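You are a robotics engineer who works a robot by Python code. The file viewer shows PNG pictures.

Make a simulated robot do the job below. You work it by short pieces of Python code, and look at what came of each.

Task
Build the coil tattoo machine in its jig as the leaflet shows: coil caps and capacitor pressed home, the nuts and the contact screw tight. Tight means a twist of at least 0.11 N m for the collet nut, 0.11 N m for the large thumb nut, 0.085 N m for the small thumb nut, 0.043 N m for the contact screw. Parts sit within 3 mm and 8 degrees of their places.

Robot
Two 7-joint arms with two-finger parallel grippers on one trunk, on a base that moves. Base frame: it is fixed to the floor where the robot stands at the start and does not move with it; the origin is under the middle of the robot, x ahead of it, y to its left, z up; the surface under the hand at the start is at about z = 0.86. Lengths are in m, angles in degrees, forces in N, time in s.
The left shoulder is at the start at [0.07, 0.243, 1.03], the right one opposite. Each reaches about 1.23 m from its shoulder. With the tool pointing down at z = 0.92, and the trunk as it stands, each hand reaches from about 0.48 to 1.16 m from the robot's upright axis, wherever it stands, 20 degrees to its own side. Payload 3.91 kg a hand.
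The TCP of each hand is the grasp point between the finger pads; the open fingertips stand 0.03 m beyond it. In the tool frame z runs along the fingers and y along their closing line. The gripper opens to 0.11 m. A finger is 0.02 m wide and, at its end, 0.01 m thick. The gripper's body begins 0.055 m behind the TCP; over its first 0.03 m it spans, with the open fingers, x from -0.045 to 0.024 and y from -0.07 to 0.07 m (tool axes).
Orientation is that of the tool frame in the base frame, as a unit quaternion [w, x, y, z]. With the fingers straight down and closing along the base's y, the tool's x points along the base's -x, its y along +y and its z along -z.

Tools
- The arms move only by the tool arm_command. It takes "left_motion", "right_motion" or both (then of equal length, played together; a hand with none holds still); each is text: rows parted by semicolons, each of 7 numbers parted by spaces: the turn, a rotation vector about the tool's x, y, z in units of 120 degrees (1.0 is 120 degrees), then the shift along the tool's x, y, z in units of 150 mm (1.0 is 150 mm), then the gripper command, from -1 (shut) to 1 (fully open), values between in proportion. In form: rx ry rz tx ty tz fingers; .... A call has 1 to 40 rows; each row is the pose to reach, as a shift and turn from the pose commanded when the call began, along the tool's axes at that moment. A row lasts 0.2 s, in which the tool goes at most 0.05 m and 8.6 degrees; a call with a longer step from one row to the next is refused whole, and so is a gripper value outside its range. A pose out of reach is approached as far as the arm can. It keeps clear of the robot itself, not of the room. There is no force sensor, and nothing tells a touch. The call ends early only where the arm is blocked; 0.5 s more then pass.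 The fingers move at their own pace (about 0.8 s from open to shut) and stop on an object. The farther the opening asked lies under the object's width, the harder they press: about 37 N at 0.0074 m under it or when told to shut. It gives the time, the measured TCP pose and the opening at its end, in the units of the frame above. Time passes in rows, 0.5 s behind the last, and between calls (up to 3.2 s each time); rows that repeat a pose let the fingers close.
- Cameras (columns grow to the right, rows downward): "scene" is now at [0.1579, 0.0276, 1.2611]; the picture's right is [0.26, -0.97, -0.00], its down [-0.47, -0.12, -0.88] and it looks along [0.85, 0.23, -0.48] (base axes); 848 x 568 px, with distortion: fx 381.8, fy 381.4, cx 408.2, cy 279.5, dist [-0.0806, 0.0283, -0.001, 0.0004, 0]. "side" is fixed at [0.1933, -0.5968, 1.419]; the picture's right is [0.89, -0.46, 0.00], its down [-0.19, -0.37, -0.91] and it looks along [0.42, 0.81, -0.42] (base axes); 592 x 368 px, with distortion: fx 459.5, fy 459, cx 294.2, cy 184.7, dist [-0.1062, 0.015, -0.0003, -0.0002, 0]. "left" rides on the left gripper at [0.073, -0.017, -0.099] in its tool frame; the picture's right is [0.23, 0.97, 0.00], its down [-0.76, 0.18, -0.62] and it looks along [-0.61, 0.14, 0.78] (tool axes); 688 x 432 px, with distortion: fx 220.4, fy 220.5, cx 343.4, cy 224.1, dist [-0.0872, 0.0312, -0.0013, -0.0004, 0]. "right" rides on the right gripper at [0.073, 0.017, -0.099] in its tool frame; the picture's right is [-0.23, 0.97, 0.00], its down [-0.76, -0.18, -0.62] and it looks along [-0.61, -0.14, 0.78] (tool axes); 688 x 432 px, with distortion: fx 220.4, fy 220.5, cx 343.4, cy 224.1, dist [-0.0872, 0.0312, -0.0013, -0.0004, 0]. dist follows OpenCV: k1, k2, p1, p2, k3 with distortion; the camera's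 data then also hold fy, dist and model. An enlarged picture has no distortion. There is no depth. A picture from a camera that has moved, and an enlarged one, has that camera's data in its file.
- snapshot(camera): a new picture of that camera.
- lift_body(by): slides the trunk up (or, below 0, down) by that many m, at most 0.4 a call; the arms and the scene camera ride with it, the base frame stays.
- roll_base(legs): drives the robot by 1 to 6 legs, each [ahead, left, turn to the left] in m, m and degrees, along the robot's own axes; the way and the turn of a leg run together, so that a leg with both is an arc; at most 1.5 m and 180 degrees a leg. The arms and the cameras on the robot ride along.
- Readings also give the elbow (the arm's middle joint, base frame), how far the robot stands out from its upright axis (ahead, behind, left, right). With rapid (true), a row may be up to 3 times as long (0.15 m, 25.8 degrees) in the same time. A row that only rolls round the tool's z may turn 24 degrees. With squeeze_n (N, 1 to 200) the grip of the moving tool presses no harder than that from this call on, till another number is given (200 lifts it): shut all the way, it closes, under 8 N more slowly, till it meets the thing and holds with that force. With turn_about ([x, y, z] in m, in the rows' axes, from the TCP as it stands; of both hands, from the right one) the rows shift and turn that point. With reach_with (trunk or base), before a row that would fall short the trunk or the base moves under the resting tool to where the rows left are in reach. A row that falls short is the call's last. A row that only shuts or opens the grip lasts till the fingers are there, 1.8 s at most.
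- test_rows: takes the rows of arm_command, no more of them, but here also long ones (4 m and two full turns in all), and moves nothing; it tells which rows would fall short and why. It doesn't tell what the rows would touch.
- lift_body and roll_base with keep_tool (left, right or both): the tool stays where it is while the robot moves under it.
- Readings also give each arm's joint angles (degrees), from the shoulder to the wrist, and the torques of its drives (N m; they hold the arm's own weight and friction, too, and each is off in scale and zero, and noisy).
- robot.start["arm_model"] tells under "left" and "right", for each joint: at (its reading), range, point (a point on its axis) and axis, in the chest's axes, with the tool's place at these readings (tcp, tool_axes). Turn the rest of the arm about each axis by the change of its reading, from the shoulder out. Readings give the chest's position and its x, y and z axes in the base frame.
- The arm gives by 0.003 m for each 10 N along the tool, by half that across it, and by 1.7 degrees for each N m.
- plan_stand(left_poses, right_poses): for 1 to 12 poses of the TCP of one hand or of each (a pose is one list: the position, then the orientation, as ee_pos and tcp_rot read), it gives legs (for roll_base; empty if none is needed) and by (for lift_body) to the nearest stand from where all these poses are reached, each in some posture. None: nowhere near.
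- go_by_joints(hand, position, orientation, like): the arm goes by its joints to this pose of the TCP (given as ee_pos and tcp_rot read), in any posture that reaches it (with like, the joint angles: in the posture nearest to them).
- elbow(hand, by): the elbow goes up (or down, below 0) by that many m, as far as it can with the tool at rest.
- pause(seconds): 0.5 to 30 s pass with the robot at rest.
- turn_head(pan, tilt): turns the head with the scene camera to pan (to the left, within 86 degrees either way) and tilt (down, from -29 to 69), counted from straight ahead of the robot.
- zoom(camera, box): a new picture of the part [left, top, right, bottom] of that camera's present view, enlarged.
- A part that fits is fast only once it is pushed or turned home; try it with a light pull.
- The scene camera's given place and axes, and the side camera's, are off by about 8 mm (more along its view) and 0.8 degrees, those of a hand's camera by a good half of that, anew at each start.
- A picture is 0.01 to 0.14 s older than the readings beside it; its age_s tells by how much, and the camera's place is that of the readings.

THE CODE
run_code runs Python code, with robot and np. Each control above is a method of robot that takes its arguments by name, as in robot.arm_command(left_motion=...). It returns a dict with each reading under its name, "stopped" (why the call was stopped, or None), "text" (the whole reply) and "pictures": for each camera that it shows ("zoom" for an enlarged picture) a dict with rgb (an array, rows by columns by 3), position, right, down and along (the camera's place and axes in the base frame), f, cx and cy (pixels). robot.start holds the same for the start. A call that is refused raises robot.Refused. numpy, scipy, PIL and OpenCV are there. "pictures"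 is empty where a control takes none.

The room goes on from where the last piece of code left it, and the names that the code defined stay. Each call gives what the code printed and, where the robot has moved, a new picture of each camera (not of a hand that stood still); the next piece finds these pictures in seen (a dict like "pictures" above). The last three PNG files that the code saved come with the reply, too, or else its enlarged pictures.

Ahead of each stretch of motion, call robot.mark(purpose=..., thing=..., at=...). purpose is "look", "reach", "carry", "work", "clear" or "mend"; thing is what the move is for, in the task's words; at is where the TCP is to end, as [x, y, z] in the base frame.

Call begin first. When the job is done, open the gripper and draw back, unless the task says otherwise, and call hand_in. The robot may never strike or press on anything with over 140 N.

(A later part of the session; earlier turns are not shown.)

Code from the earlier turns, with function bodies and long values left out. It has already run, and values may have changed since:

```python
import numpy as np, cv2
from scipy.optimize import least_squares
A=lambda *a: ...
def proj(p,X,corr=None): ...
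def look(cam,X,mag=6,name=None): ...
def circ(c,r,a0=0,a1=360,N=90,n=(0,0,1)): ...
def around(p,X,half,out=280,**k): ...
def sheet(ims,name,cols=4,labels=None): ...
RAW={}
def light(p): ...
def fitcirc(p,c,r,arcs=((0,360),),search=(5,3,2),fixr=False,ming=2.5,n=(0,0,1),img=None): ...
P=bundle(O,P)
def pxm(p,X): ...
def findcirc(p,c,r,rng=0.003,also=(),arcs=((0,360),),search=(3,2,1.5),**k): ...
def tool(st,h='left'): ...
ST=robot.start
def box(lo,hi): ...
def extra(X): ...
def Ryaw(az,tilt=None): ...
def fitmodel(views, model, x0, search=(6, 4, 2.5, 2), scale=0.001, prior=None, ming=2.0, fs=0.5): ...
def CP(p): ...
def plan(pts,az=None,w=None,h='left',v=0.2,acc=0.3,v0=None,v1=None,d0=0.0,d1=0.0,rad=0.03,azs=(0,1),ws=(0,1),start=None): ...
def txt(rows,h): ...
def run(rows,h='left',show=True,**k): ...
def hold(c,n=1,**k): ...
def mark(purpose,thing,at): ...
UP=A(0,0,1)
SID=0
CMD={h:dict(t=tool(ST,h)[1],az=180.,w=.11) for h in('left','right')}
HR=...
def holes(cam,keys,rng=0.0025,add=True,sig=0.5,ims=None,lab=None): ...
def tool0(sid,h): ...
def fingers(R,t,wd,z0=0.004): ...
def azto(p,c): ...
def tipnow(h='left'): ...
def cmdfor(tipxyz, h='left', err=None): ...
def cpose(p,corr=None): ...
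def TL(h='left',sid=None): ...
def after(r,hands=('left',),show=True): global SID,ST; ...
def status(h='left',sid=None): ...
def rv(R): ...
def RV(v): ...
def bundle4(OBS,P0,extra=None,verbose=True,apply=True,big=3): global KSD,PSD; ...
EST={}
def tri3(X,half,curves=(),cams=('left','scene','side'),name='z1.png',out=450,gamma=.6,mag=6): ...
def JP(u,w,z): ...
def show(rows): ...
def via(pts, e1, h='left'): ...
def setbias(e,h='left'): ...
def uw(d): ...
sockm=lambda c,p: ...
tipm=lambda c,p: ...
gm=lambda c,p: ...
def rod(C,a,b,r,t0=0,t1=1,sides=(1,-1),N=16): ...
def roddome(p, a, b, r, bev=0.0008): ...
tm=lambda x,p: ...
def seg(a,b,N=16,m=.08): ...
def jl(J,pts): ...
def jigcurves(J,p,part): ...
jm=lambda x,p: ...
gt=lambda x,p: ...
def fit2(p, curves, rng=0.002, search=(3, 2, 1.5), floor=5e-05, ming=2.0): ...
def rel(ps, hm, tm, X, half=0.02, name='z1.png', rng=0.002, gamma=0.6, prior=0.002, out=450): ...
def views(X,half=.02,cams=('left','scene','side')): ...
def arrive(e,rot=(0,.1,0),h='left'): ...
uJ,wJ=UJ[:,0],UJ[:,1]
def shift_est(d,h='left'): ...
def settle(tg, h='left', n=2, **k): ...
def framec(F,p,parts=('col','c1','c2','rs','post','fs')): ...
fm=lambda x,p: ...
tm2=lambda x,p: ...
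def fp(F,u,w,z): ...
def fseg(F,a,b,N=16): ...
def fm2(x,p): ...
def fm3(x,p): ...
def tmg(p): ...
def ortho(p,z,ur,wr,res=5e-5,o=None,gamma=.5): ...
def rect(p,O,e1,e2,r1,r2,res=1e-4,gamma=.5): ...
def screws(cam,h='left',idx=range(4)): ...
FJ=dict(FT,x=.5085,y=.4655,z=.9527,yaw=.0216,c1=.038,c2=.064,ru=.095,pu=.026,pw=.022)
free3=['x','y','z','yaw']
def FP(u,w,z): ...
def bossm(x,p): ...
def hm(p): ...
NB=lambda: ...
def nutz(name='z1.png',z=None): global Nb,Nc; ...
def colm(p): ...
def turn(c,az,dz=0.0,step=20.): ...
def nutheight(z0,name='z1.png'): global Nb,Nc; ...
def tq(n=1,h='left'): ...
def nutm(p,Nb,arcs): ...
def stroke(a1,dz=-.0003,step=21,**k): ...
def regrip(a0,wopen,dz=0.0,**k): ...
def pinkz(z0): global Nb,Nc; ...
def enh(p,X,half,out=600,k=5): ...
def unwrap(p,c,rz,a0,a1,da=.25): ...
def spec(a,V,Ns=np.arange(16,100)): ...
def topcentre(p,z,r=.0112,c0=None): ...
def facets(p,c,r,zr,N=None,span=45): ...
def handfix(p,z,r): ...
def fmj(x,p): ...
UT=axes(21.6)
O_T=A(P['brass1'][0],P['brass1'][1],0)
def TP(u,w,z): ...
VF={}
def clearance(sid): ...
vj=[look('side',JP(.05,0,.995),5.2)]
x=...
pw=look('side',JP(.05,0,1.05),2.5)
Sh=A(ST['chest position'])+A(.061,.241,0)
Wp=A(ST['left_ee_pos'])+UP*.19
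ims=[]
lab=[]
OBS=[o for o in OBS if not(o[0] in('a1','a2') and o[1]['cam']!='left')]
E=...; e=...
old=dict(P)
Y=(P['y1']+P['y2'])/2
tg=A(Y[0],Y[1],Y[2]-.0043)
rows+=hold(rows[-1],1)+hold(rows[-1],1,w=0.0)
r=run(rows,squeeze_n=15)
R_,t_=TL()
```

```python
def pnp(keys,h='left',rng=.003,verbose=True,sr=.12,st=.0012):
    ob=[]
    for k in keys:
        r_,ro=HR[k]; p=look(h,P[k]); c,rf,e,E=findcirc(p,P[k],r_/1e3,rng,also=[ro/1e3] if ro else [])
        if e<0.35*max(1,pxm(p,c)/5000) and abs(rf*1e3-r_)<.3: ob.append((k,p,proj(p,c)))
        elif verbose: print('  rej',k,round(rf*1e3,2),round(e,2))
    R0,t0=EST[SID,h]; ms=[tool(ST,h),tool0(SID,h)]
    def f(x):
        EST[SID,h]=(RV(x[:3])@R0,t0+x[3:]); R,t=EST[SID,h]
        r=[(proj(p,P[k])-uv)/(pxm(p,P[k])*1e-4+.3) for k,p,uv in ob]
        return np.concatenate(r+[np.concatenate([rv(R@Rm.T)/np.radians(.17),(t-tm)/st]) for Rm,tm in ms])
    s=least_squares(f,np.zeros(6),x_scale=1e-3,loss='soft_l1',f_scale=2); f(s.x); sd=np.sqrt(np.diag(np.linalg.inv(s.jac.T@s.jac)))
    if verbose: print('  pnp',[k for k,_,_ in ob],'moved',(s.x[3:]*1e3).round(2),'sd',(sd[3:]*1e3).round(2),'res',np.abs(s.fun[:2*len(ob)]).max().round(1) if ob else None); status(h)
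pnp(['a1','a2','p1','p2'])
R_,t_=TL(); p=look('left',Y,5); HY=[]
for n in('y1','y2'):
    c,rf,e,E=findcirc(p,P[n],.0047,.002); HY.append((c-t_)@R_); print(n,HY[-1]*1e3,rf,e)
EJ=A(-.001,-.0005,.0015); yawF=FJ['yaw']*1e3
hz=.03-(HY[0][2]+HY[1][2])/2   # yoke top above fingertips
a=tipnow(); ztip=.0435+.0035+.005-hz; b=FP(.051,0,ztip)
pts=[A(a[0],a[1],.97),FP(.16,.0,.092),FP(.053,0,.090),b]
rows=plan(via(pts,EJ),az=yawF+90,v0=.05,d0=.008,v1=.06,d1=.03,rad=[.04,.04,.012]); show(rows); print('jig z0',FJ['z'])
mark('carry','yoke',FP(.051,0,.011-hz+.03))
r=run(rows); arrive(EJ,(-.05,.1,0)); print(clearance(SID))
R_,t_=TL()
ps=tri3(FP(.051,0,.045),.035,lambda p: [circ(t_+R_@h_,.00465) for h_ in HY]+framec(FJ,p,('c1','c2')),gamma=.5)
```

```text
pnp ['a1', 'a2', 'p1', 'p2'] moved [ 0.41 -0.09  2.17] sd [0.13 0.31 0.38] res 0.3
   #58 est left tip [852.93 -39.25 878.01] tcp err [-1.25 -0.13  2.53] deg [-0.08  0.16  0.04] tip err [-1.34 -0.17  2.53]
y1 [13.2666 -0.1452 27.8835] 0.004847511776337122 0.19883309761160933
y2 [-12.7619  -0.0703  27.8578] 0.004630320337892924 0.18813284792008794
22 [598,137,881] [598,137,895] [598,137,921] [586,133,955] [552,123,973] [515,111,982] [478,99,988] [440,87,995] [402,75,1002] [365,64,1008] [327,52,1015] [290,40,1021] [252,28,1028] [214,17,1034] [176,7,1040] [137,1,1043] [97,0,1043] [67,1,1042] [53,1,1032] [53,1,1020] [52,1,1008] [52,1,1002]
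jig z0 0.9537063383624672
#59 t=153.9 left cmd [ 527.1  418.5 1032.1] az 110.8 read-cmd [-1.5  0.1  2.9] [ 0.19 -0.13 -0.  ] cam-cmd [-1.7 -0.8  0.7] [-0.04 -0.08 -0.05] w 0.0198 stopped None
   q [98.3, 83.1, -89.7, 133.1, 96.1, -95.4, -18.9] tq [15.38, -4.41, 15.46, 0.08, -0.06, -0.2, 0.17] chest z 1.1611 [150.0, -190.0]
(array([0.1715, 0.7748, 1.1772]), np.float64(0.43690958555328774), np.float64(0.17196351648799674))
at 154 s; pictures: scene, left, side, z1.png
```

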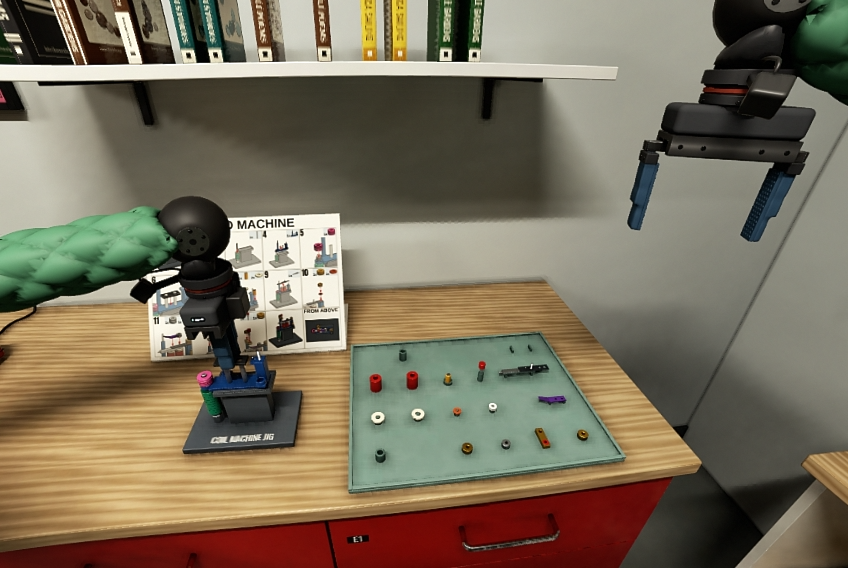

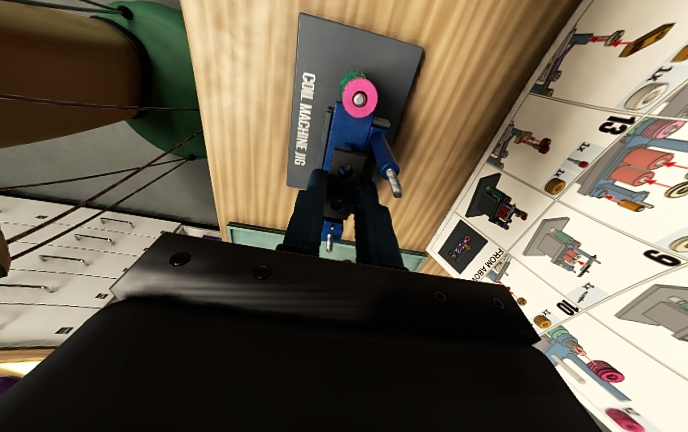

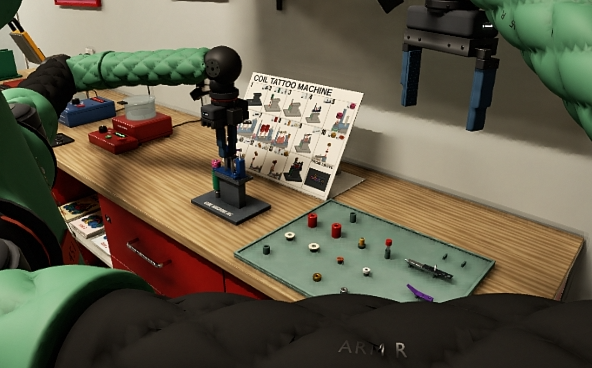

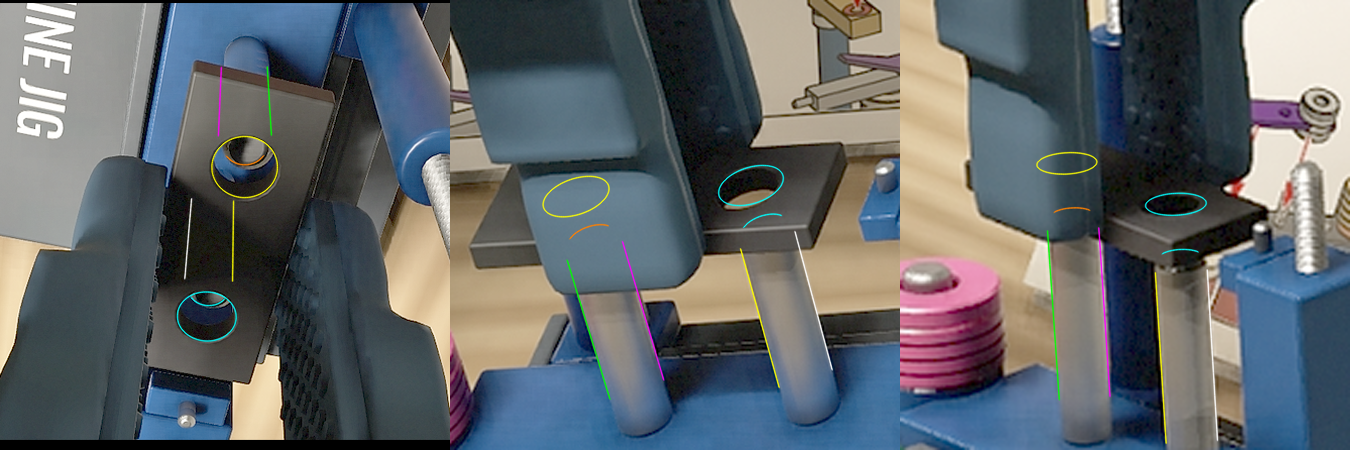

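```python
H1,H2=[t_+R_@h_ for h_ in HY]
def hm(p):
    if p['cam']=='left': return [circ(H1,.0047,N=40),circ(H2,.0047,N=40)]
    m=(H1+H2)/2; return [circ(H2,.0047,N=40),seg(m+uJ*.025-wJ*.01-UP*.005,m+uJ*.012-wJ*.01-UP*.005,10)]
def coretop(p,u): c=FP(u,0,FJ['zc']); return roddome(p,None,c,.004)
def tmg(p):
    if p['cam']=='left': return coretop(p,.038)+coretop(p,.064)+rod(CP(p),FP(.038,0,.007),FP(.038,0,.013),.004,N=8)
    return rod(CP(p),FP(.038,0,.012),FP(.038,0,.034),.004)+rod(CP(p),FP(.064,0,.012),FP(.064,0,.038),.004)+[circ(FP(u,0,.0057),.004,azto(p,FP(u,0,0))-60,azto(p,FP(u,0,0))+60,12) for u in(.038,.064)]
d=rel(views(FP(.051,0,.035),.03),hm,tmg,FP(.051,0,.035),.036,rng=.001)
print('yoke top',uw((H1+H2)/2+d-FP(.051,0,0)),'yaw',np.degrees(np.arctan2(*(((H2-H1)[:2])*[1,-1]))),yawF)
```

```text
left: held [-0.06  0.13] rms 0.51 inl 0.61 fixed [0.42 0.19] rms 0.38 inl 0.67 resid [0.13 0.18] sd [0.09 0.09]
  scene: held [-0.8   0.43] rms 0.27 inl 0.60 fixed [-0.03  0.25] rms 0.16 inl 0.87 resid [-0.11  0.12] sd [0.1  0.09]
  side: held [-1.05  0.01] rms 0.37 inl 0.53 fixed [0.05 0.32] rms 0.28 inl 0.75 resid [-0.27  0.05] sd [0.18 0.15]
  rel (u,w,z) [-0.42 -0.71  0.49] sd [0.07 0.08 0.09]
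yoke top [-0.67 -0.81 52.49] yaw 20.944256505020935 20.779456476698545
at 154 s; pictures: z1.png
```

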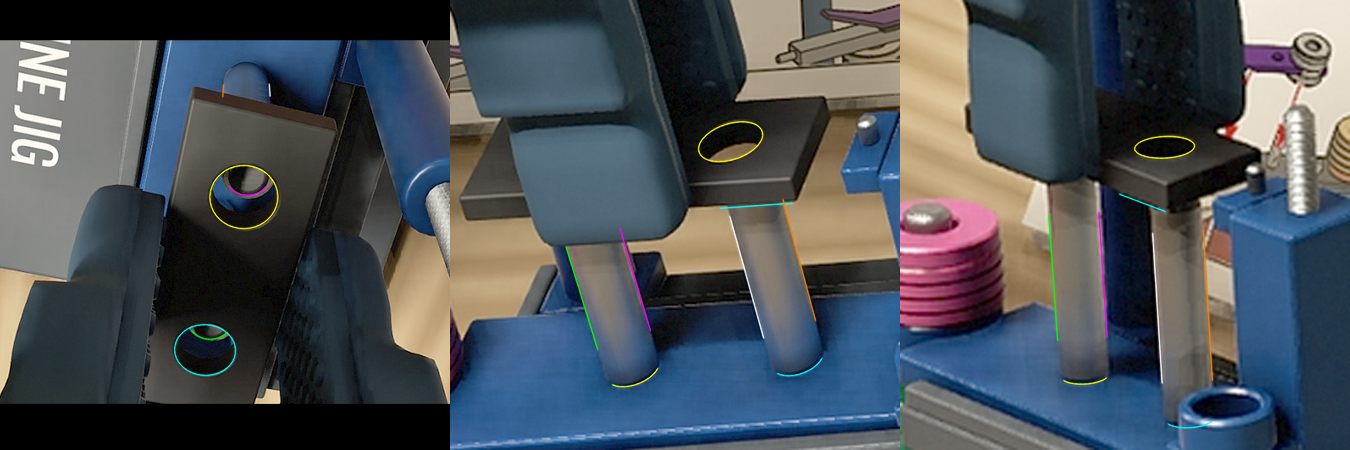

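```python
shift_est(d); R_,t_=TL(); m=t_+R_@((HY[0]+HY[1])/2)
tg=tipnow()+(FP(.051,0,.0100)-m)
rows=settle(tg,v=.035,acc=.1,v0=.012,d0=.008,v1=.015,d1=.004,az=CMD['left']['az']-.15); r=run(rows)
R_,t_=TL()
ps=tri3(FP(.051,0,.015),.035,lambda p: [circ(t_+R_@h_,.00465) for h_ in HY]+fingers(R_,t_,.0198),gamma=.5)
```

```text
#60 t=156.7 left cmd [528.1 418.1 989.6] az 110.6 read-cmd [-1.4 -0.5  2.3] [ 0.19 -0.13  0.15] cam-cmd [-1.  -0.1  1.7] [ 0.06 -0.02  0.02] w 0.0198 stopped None
   q [94.5, 83.2, -91.2, 133.4, 92.1, -91.8, -19.0] tq [14.06, -1.61, 14.5, 0.58, -0.28, -0.23, 0.23] chest z 1.1612 [150.0, -190.0]
at 157 s; pictures: scene, left, side, z1.png
```

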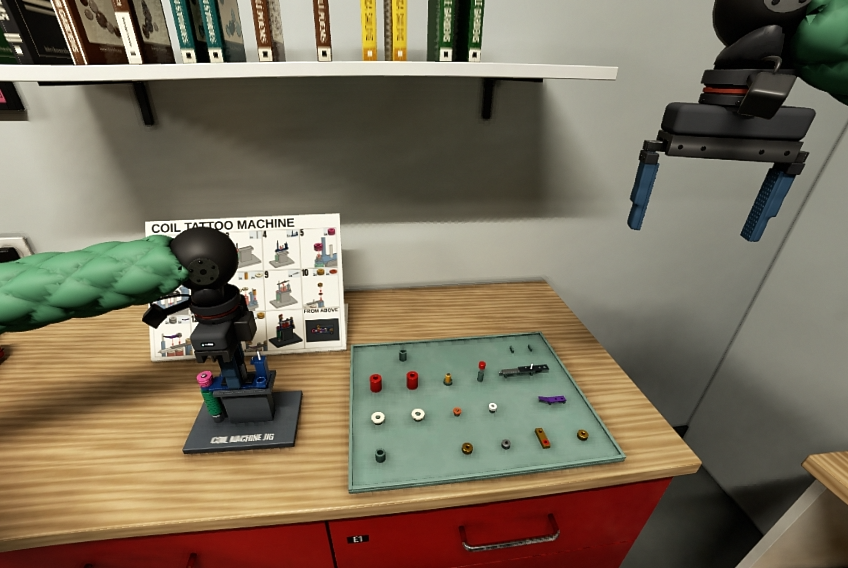

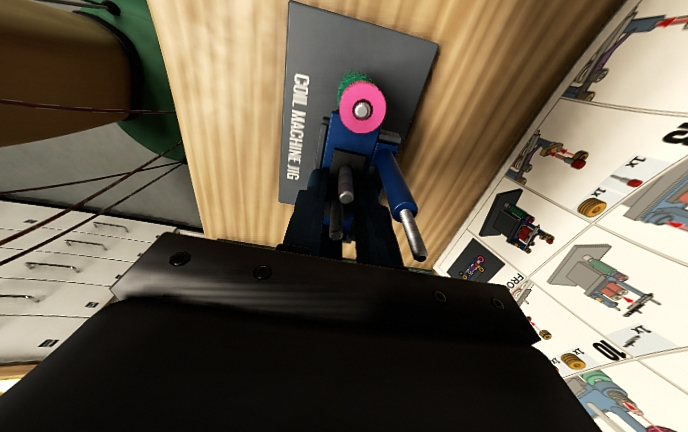

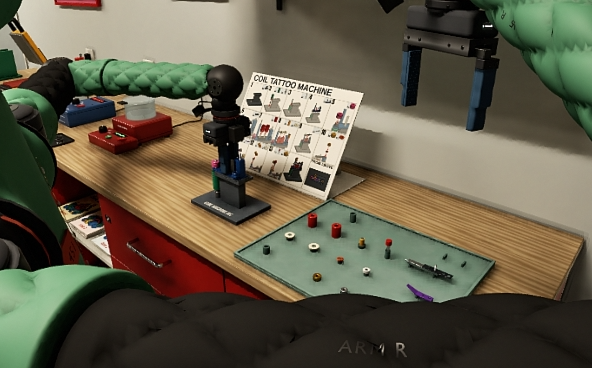

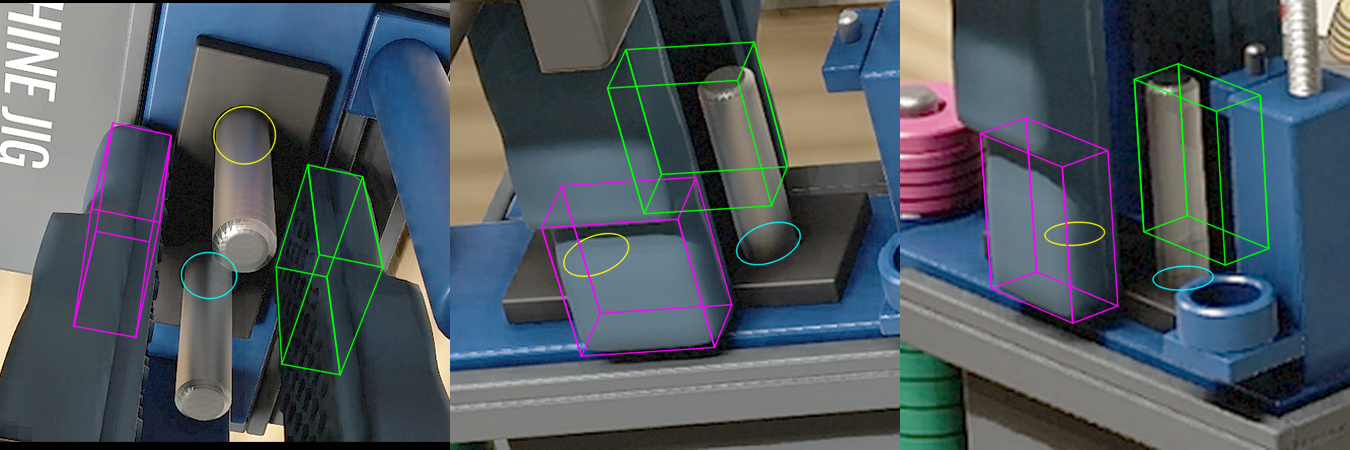

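```python
def visible(h='left',keys=None,margin=14):
    out=[]
    for k in (keys or ONTRAY):
        R,t=cpose(RAW[h]); Yc=(P[k]-t)@R
        if Yc[2]<.05 or np.hypot(Yc[0],Yc[1])/Yc[2]>1.7: continue
        u,v=proj(RAW[h],P[k]); w=CMD[h]['w']
        if not(margin<u<688-margin and margin<v<228+(u-170)*.14-8): continue
        R_,t_=TL(h); hull=[cv2.convexHull(proj(RAW[h],box((-.01,s*w/2,-.04),(.01,s*(w/2+.015),.03))@R_.T+t_).astype(np.float32)) for s in(1,-1)]
        if any(cv2.pointPolygonTest(H,(float(u),float(v)),True)>-8 for H in hull): continue
        out.append(k)
    return out
ONTRAY=['brass1','brass2','grey','cap1','cap2','washer','spacer','coil1','coil2','capac','a1','a2','p1','p2','k1','k2']
ET=A(-.0012,-.0002,.0020)
def leave(thing,wopen,zup,target,az,w,nxt,gz,mid=(),**k):
    mark('clear',thing,A(*CMD['left']['t'][:2],zup+.03))
    run(hold(CMD['left'],1,w=wopen),show=False,squeeze_n=15)
    a=tipnow(); b=A(target); pts=[A(a[0],a[1],zup)]+list(mid)+[A(b[0],b[1],max(b[2]+.06,min(zup,b[2]+.11))),b]
    L=sum(np.linalg.norm(q-p) for p,q in zip([a]+pts,pts)); f0=(zup-a[2])/L
    rows=plan(via(pts,ET),az=az,w=w,v0=.08,d0=.025,rad=[.012]+[.04]*(len(mid)+1),azs=(f0,.88),ws=(f0,.85),**k); show(rows)
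    t=robot.test_rows(left_motion=txt(rows,'left'))['text']; assert 'every row' in t,t
    mark('reach',nxt,A(b[0],b[1],gz+.03))
    r=run(rows); arrive(ET,(0,.1,0)); print('clear',clearance(SID)[1:]); return r
def grasp(xy,z,w,sq=15,az=None):
    tg=A(xy[0],xy[1],z); a=tipnow()
    rows=plan([cmdfor(A(tg[0],tg[1],a[2]-.005)),cmdfor(tg)],w=w,az=az,v=.05,acc=.15,rad=.003); rows+=hold(rows[-1],1)+hold(rows[-1],1,w=0.0)
    return run(rows,squeeze_n=sq)
def inhand(k,r_=None,rng=.002):
    R_,t_=TL(); p=look('left',P[k]); c,rf,e,E=findcirc(p,P[k],(r_ or HR[k][0])/1e3,rng); H=(c-t_)@R_; print('in hand',k,(H*1e3).round(2),round(rf*1e3,2),round(e,2)); return H
C=P['coil1']
leave('yoke',.028,FJ['z']+.085,A(C[0],C[1],.905),90,.038,'coil',.8796)
pnp(visible())
r=grasp(P['coil1'],.8796,.032); ONTRAY.remove('coil1'); assert .0195<r['left_grip_width']<.023
pnp(visible()); HC=inhand('coil1')
```

```text
14 [52,2,965] [52,2,980] [52,2,999] [53,2,1029] [89,11,1033] [127,20,1029] [165,29,1025] [203,38,1021] [241,47,1013] [272,55,992] [277,56,955] [277,56,926] [277,56,909] [277,56,903]
#62 t=160.8 left cmd [661.4 228.8 933. ] az 90.0 read-cmd [-1.5  0.9  2.8] [ 0.16  0.16 -0.16] cam-cmd [0.9 1.1 3.2] [ 0.09  0.08 -0.2 ] w 0.0374 stopped None
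   q [92.7, 55.1, -96.2, 120.4, 88.8, -85.8, -24.8] tq [32.66, -0.83, 17.66, 1.72, -0.02, -0.16, 0.11] chest z 1.1585 [140.0, -190.0]
clear (np.float64(0.2608654007917199), np.float64(0.0940950184231609))
  pnp ['cap1', 'coil1'] moved [1.11 0.6  0.6 ] sd [0.15 0.25 0.4 ] res 0.3
   #62 est left tip [661.36 229.26 905.6 ] tcp err [-0.04  0.4   2.6 ] deg [ 0.12  0.09 -0.16] tip err [-0.09  0.46  2.6 ]
#63 t=163.0 left cmd [660.3 228.1 907. ] az 90.0 read-cmd [0.5 1.1 3.1] [ 0.24 -0.08 -0.16] cam-cmd [-0.2  0.2  2.7] [ 0.07 -0.13 -0.24] w 0.021 stopped None
   q [90.6, 55.0, -96.9, 120.4, 86.5, -84.3, -24.6] tq [31.21, 0.77, 16.51, 1.8, -0.08, -0.14, 0.16] chest z 1.1585 [140.0, -190.0]
  pnp ['cap1'] moved [-0.39 -0.06  0.79] sd [0.34 0.53 0.67] res 0.1
   #63 est left tip [659.95 228.56 880.39] tcp err [-0.43  0.34  3.38] deg [ 0.15 -0.09 -0.2 ] tip err [-0.39  0.42  3.38]
in hand coil1 [-0.04 -0.04 15.62] 4.6 0.13
at 163 s; pictures: scene, left, side, 775_zoom.png, 781_zoom.png, 782_zoom.png
```

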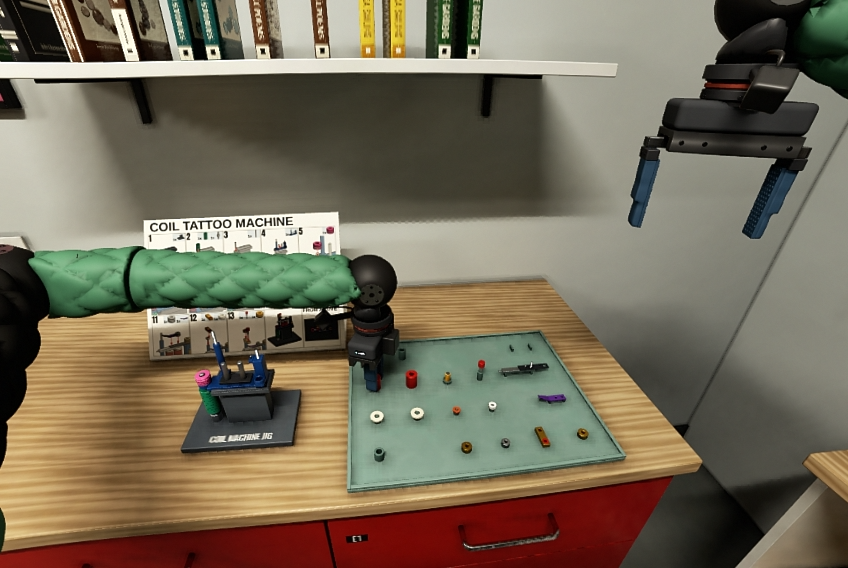

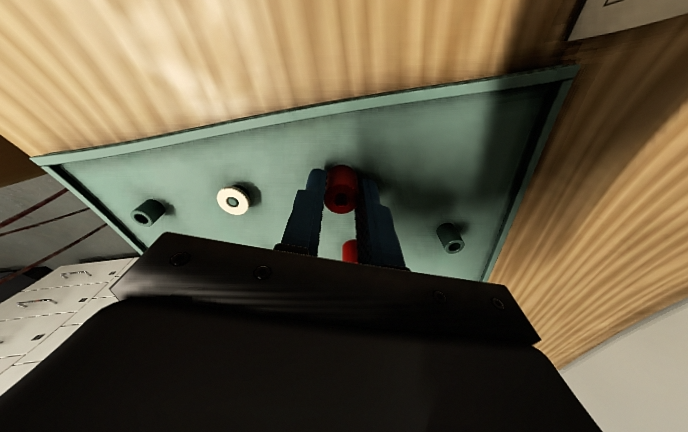

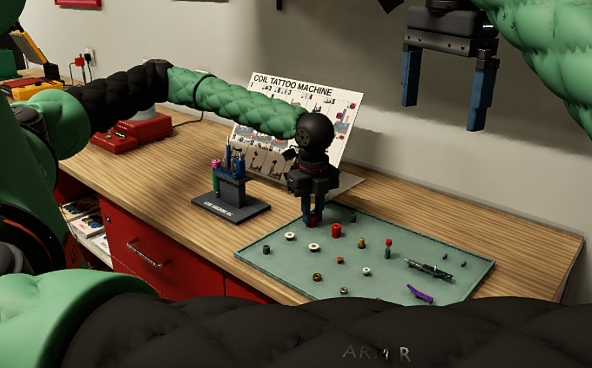

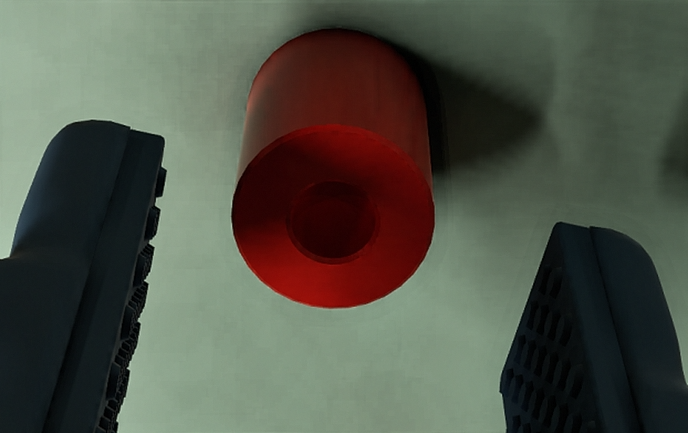

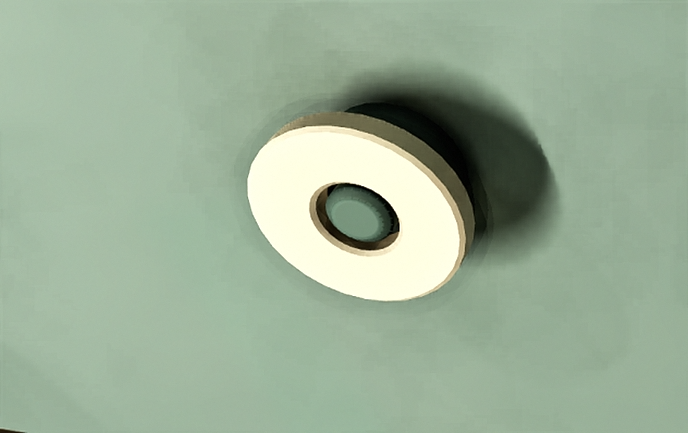

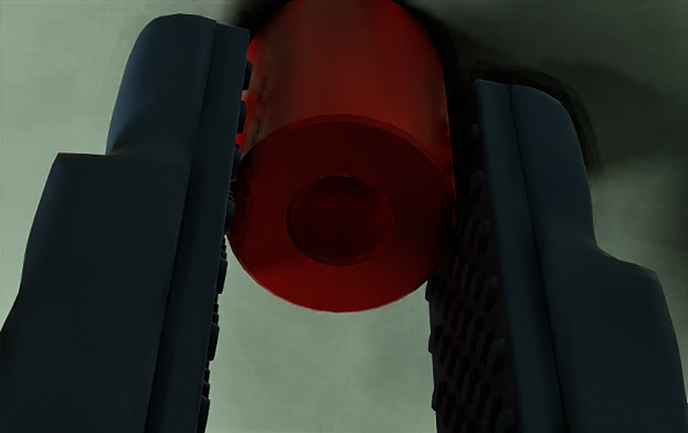

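```python
def refit(parts_s,parts_d,name='z2.png',extra_=None):
    vj=[look(c,JP(.05,0,.995),5.2) for c in('scene','side')]
    def m(x,p):
        F=dict(FJ,**dict(zip(free3,x))); return framec(F,p,parts_s if p['cam']=='scene' else parts_d)+(extra_(F,p) if extra_ else [])
    x,e=fitmodel(vj,m,[FJ[k] for k in free3],search=(5,3,2,1.5),prior=[.002,.002,.001,.002]); print('frame',(x*1e3).round(2),'was',A([FJ[k]*1e3 for k in free3]).round(2),e); FJ.update(zip(free3,x))
    sheet([around(p,fp(FJ,.05,0,.04),.068,600,curves=m(x,p),gamma=.6) for p in vj],name)
refit(('c1','c2','rs','fs','post'),('c1','c2','rs','fs'))
def carry(thing,Hb,target,az,zover,at,lift=.96,mid=None,**k):
    # Hb: the part's lowest point on its axis, in the tool frame; target: where that point is to hover
    off=Ryaw(az)@(A(Hb)-A(0,0,.03)); a=tipnow(); b=A(target)-off; zo=FJ['z']+zover-off[2]
    m=[A(q)-off for q in mid] if mid is not None else [A(*(b+uJ*.11)[:2],zo+.002),A(*(b+uJ*.004)[:2],zo)]
    pts=[A(a[0],a[1],lift)]+m+[b]
    L=sum(np.linalg.norm(q-p) for p,q in zip([a]+pts,pts))
    rows=plan(via(pts,EJ),az=az,v0=.05,d0=.012,v1=.06,d1=.025,rad=[.04]*(len(m))+[.012],azs=(.1,.8),**k); show(rows)
    t=robot.test_rows(left_motion=txt(rows,'left'))['text']; assert 'every row' in t,t
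    mark('carry',thing,A(at)-off+UP*.03)
    r=run(rows); arrive(EJ,(0,0,0)); return r
def HP(H): R,t=TL(); return t+R@A(H)
EJ=A(-.0012,-.0008,.0019)
HCb=HC+A(0,0,.0273)
carry('coil',HCb,FP(.038,0,.047),FJ['yaw']*1e3+69.5,.080,FP(.038,0,.0097))
def coilm(p):
    T,B=HP(HC),HP(HCb); az=azto(p,B)
    if p['cam']=='left': return [circ(T,.00455,N=30),circ(T+UP*.0002,.0108,az+110,az+250,20),circ(B+UP*.0003,.0108,az-50,az+50,20)]
    return [circ(B+UP*.0003,.0108,az-75,az+75,30)]+rod(CP(p),B,B+UP*.009,.0109,N=8)
def corem(p,u=.038,z0=.012):
    c=rod(CP(p),FP(u,0,z0),FP(u,0,.034 if p['cam']!='left' else .024),.004)
    return c+[circ(FP(u,0,.0096),.0044,azto(p,FP(u,0,0))-60,azto(p,FP(u,0,0))+60,12)]
def tmg(p): return corem(p)+(roddome(p,None,FP(.064,0,FJ['zc']),.004) if p['cam']=='side' else [])
d=rel(views(FP(.038,0,.04),.03),coilm,tmg,FP(.038,0,.04),.036,rng=.0015,gamma=.5)
print('coil bottom',uw(HP(HCb)+d-FP(.038,0,0)))
```

```text
frame [507.42 465.38 953.47  21.46] was [508.05 465.63 953.71  20.78] [(0.18, 1.0), (0.27, 1.0)]
15 [278,55,882] [278,55,892] [278,55,911] [273,53,939] [253,44,969] [226,33,992] [196,21,1013] [165,10,1030] [130,2,1043] [93,1,1045] [63,1,1045] [44,1,1039] [40,1,1028] [39,1,1017] [38,1,1011]
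#64 t=166.3 left cmd [ 522.6  430.9 1041.5] az 91.0 read-cmd [-2.6  0.1  0.7] [-0.33  0.16  0.01] cam-cmd [-2.4  0.7  0.1] [-0.29  0.24 -0.23] w 0.0211 stopped None
   q [99.3, 84.5, -89.6, 132.7, 97.2, -96.3, -40.6] tq [15.21, -5.66, 15.51, 0.16, -0.08, -0.06, 0.16] chest z 1.1605 [130.0, -210.0]
  left: held [-0.01 -0.06] rms 0.50 inl 0.57 fixed [0.45 1.59] rms 0.34 inl 0.50 resid [0.16 0.29] sd [0.09 0.11]
  scene: held [-1.31  1.3 ] rms 0.28 inl 0.65 fixed [ 0.04 -0.36] rms 0.29 inl 0.74 resid [-0.28  0.16] sd [0.09 0.11]
  side: held [-0.92  1.19] rms 0.23 inl 0.82 fixed [ 0.12 -0.23] rms 0.29 inl 0.75 resid [0.09 0.12] sd [0.11 0.13]
  rel (u,w,z) [-1.36 -0.46 -1.6 ] sd [0.07 0.07 0.09]
coil bottom [-1.36 -0.46 45.4 ]
at 166 s; pictures: scene, left, side, z2.png, z1.png
```

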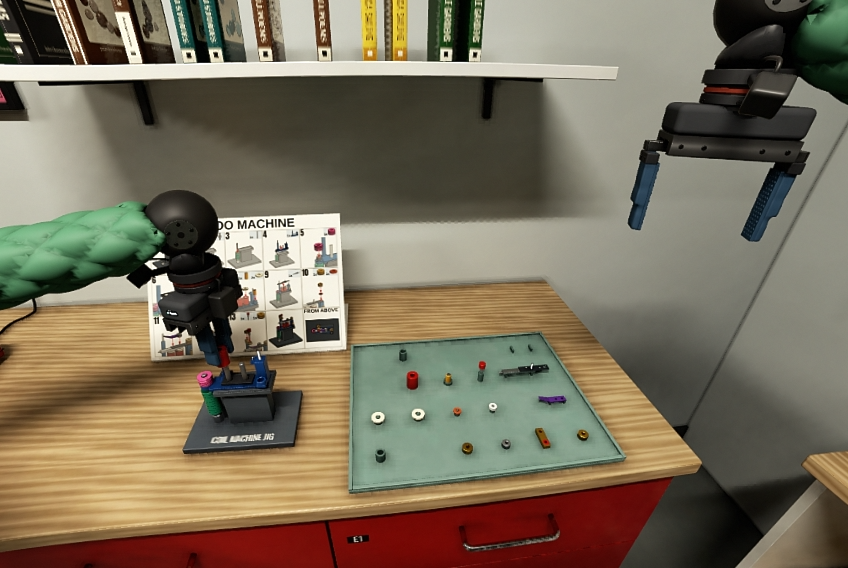

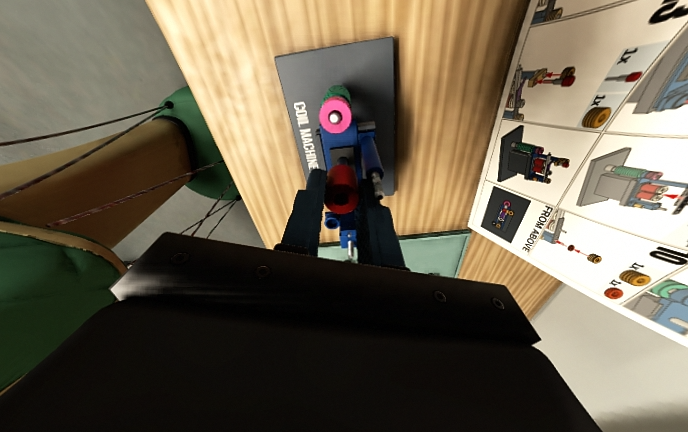

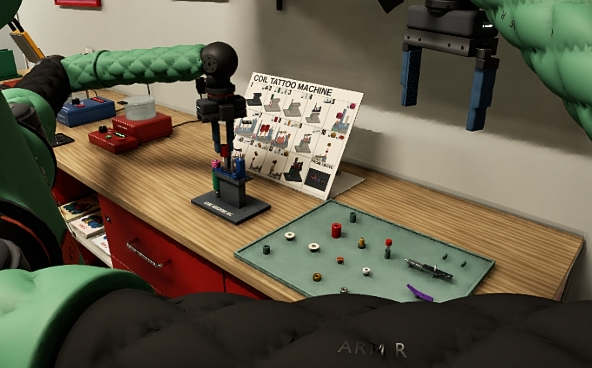

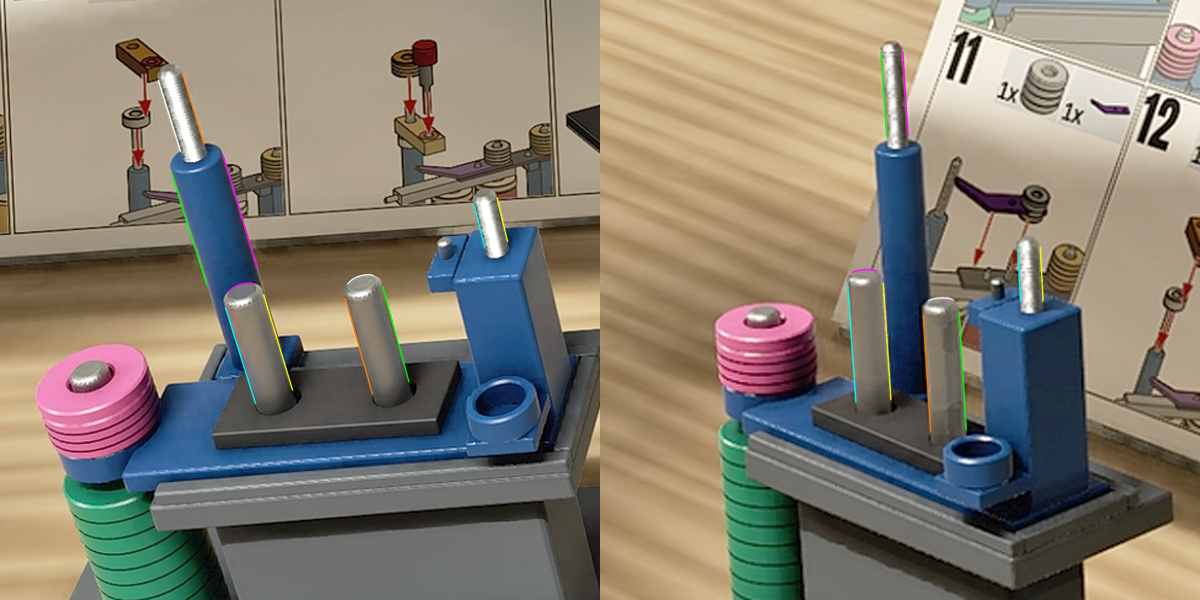

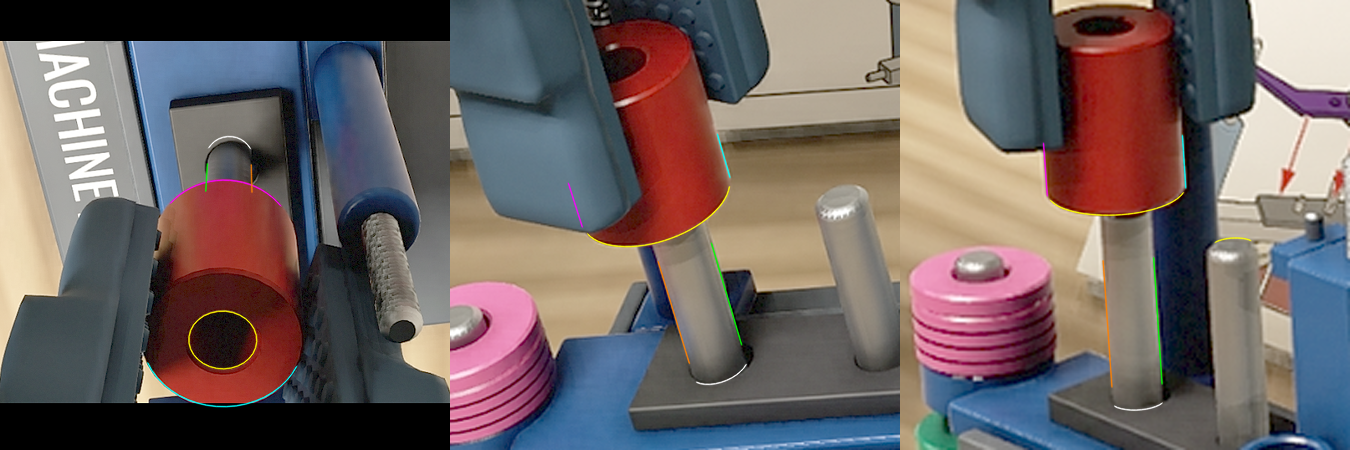

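```python
def insert(Hb,target,d=None,**k):
    if d is not None: shift_est(d)
    tg=tipnow()+(A(target)-HP(Hb)); kw=dict(v=.035,acc=.1,v0=.012,d0=.006,v1=.015,d1=.003); kw.update(k)
    return run(settle(tg,**kw))
r=insert(HCb,FP(.038,0,.0097),d)
ps=tri3(FP(.038,0,.025),.032,lambda p: coilm(p),gamma=.5)
```

```text
#65 t=168.8 left cmd [ 523.5  429.8 1005.8] az 91.0 read-cmd [-0.1 -0.6  2.7] [-0.08  0.08 -0.15] cam-cmd [-1.2 -1.1  2.6] [-0.09 -0.05 -0.21] w 0.0211 stopped None
   q [96.2, 84.6, -90.9, 133.2, 93.7, -93.2, -40.4] tq [14.67, -3.53, 15.36, 0.32, -0.21, 0.28, 0.17] chest z 1.1605 [130.0, -210.0]
at 169 s; pictures: scene, left, side, z1.png
```

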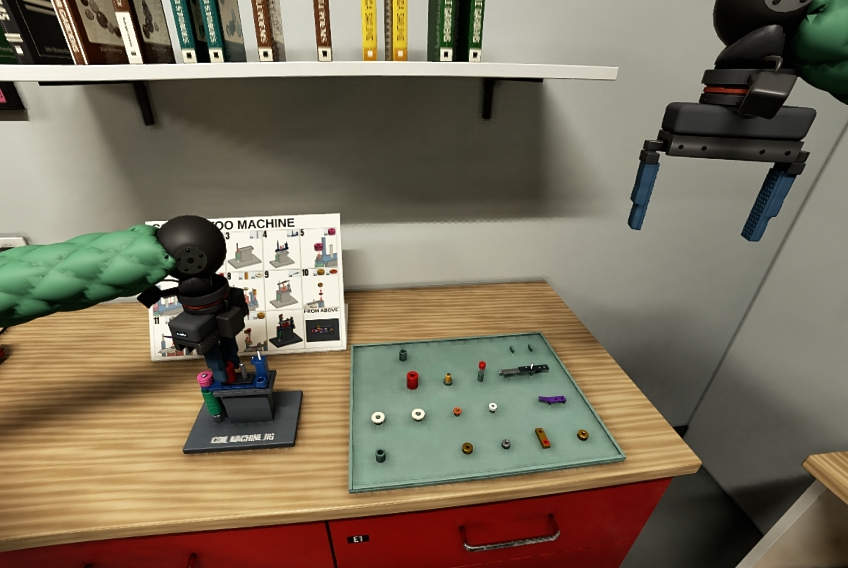

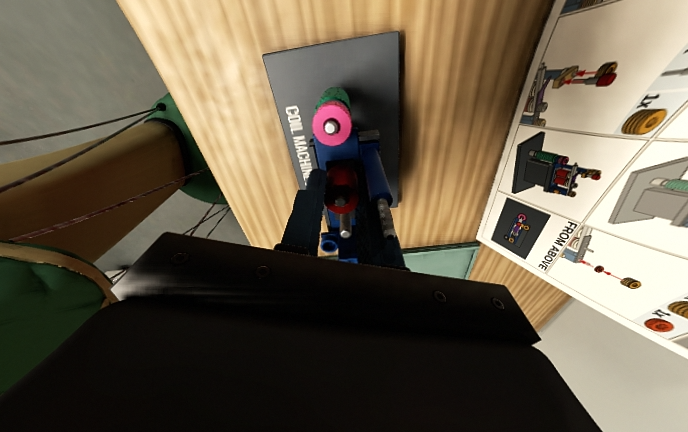

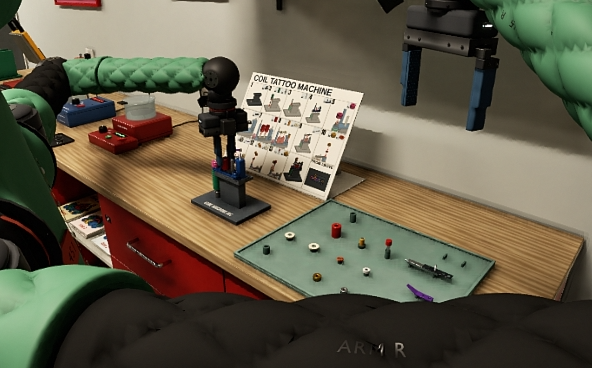

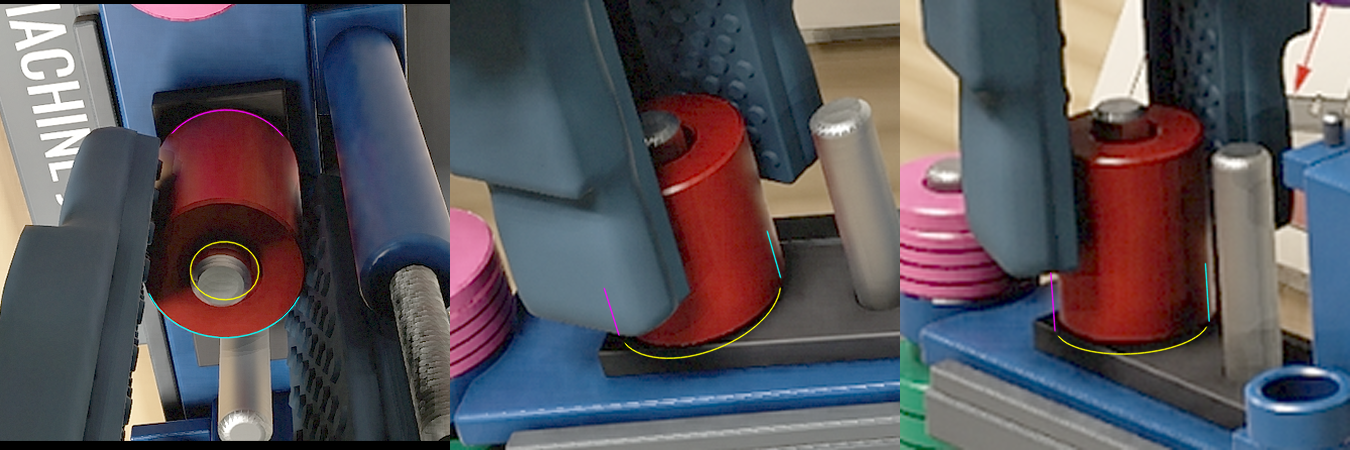

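```python
shift_est(UP*.002)
r=run(plan([CMD['left']['t']-UP*.0018],v=.015,acc=.08),show=False)
C=P['coil2']
leave('coil',.027,FJ['z']+.098,A(C[0],C[1],.905),107,.038,'coil',.8796)
pnp(visible())
r=robot.pause(seconds=1.0); after(r); pnp(visible())
```

```text
16 [40,2,980] [40,2,995] [40,2,1014] [42,2,1043] [80,9,1044] [118,16,1040] [157,22,1035] [195,29,1031] [234,36,1026] [272,43,1022] [310,49,1014] [342,55,992] [347,56,955] [347,56,926] [347,56,909] [347,56,903]
#68 t=174.6 left cmd [687.3 163.8 933. ] az 107.0 read-cmd [-2.5 -0.9  1. ] [ 0.16  0.02 -0.17] cam-cmd [-2.2 -1.3  1.6] [ 0.17 -0.08 -0.28] w 0.0379 stopped None
   q [93.1, 47.2, -96.9, 116.7, 89.2, -84.9, -3.8] tq [35.66, -0.44, 17.2, 2.08, -0.14, 0.0, 0.18] chest z 1.1587 [160.0, -170.0]
clear (np.float64(0.20740220887104122), np.float64(0.10415607431777599))
  pnp ['brass1', 'cap1', 'cap2', 'washer', 'coil2'] moved [-1.12 -0.23 -0.86] sd [0.13 0.13 0.21] res 0.3
   #68 est left tip [685.02 163.45 904.14] tcp err [-2.27 -0.43  1.14] deg [ 0.2  -0.04 -0.2 ] tip err [-2.25 -0.33  1.14]
#69 t=175.6 left cmd [687.3 163.8 933. ] az 107.0 read-cmd [-2.5 -0.9  1. ] [ 0.16  0.02 -0.17] cam-cmd [-2.3 -1.3  1.7] [ 0.17 -0.07 -0.28] w 0.0379 stopped None
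   q [93.1, 47.2, -96.9, 116.7, 89.2, -84.9, -3.8] tq [36.31, -0.81, 17.52, 1.73, -0.12, -0.11, 0.19] chest z 1.1588 None
  pnp ['brass1', 'cap1', 'cap2', 'washer', 'coil2'] moved [-0.04 -0.05 -0.02] sd [0.13 0.13 0.21] res 0.2
   #69 est left tip [684.97 163.4  904.12] tcp err [-2.31 -0.48  1.12] deg [ 0.21 -0.03 -0.21] tip err [-2.3  -0.37  1.12]
at 176 s; pictures: scene, left, side, 833_zoom.png, 834_zoom.png, 835_zoom.png
```

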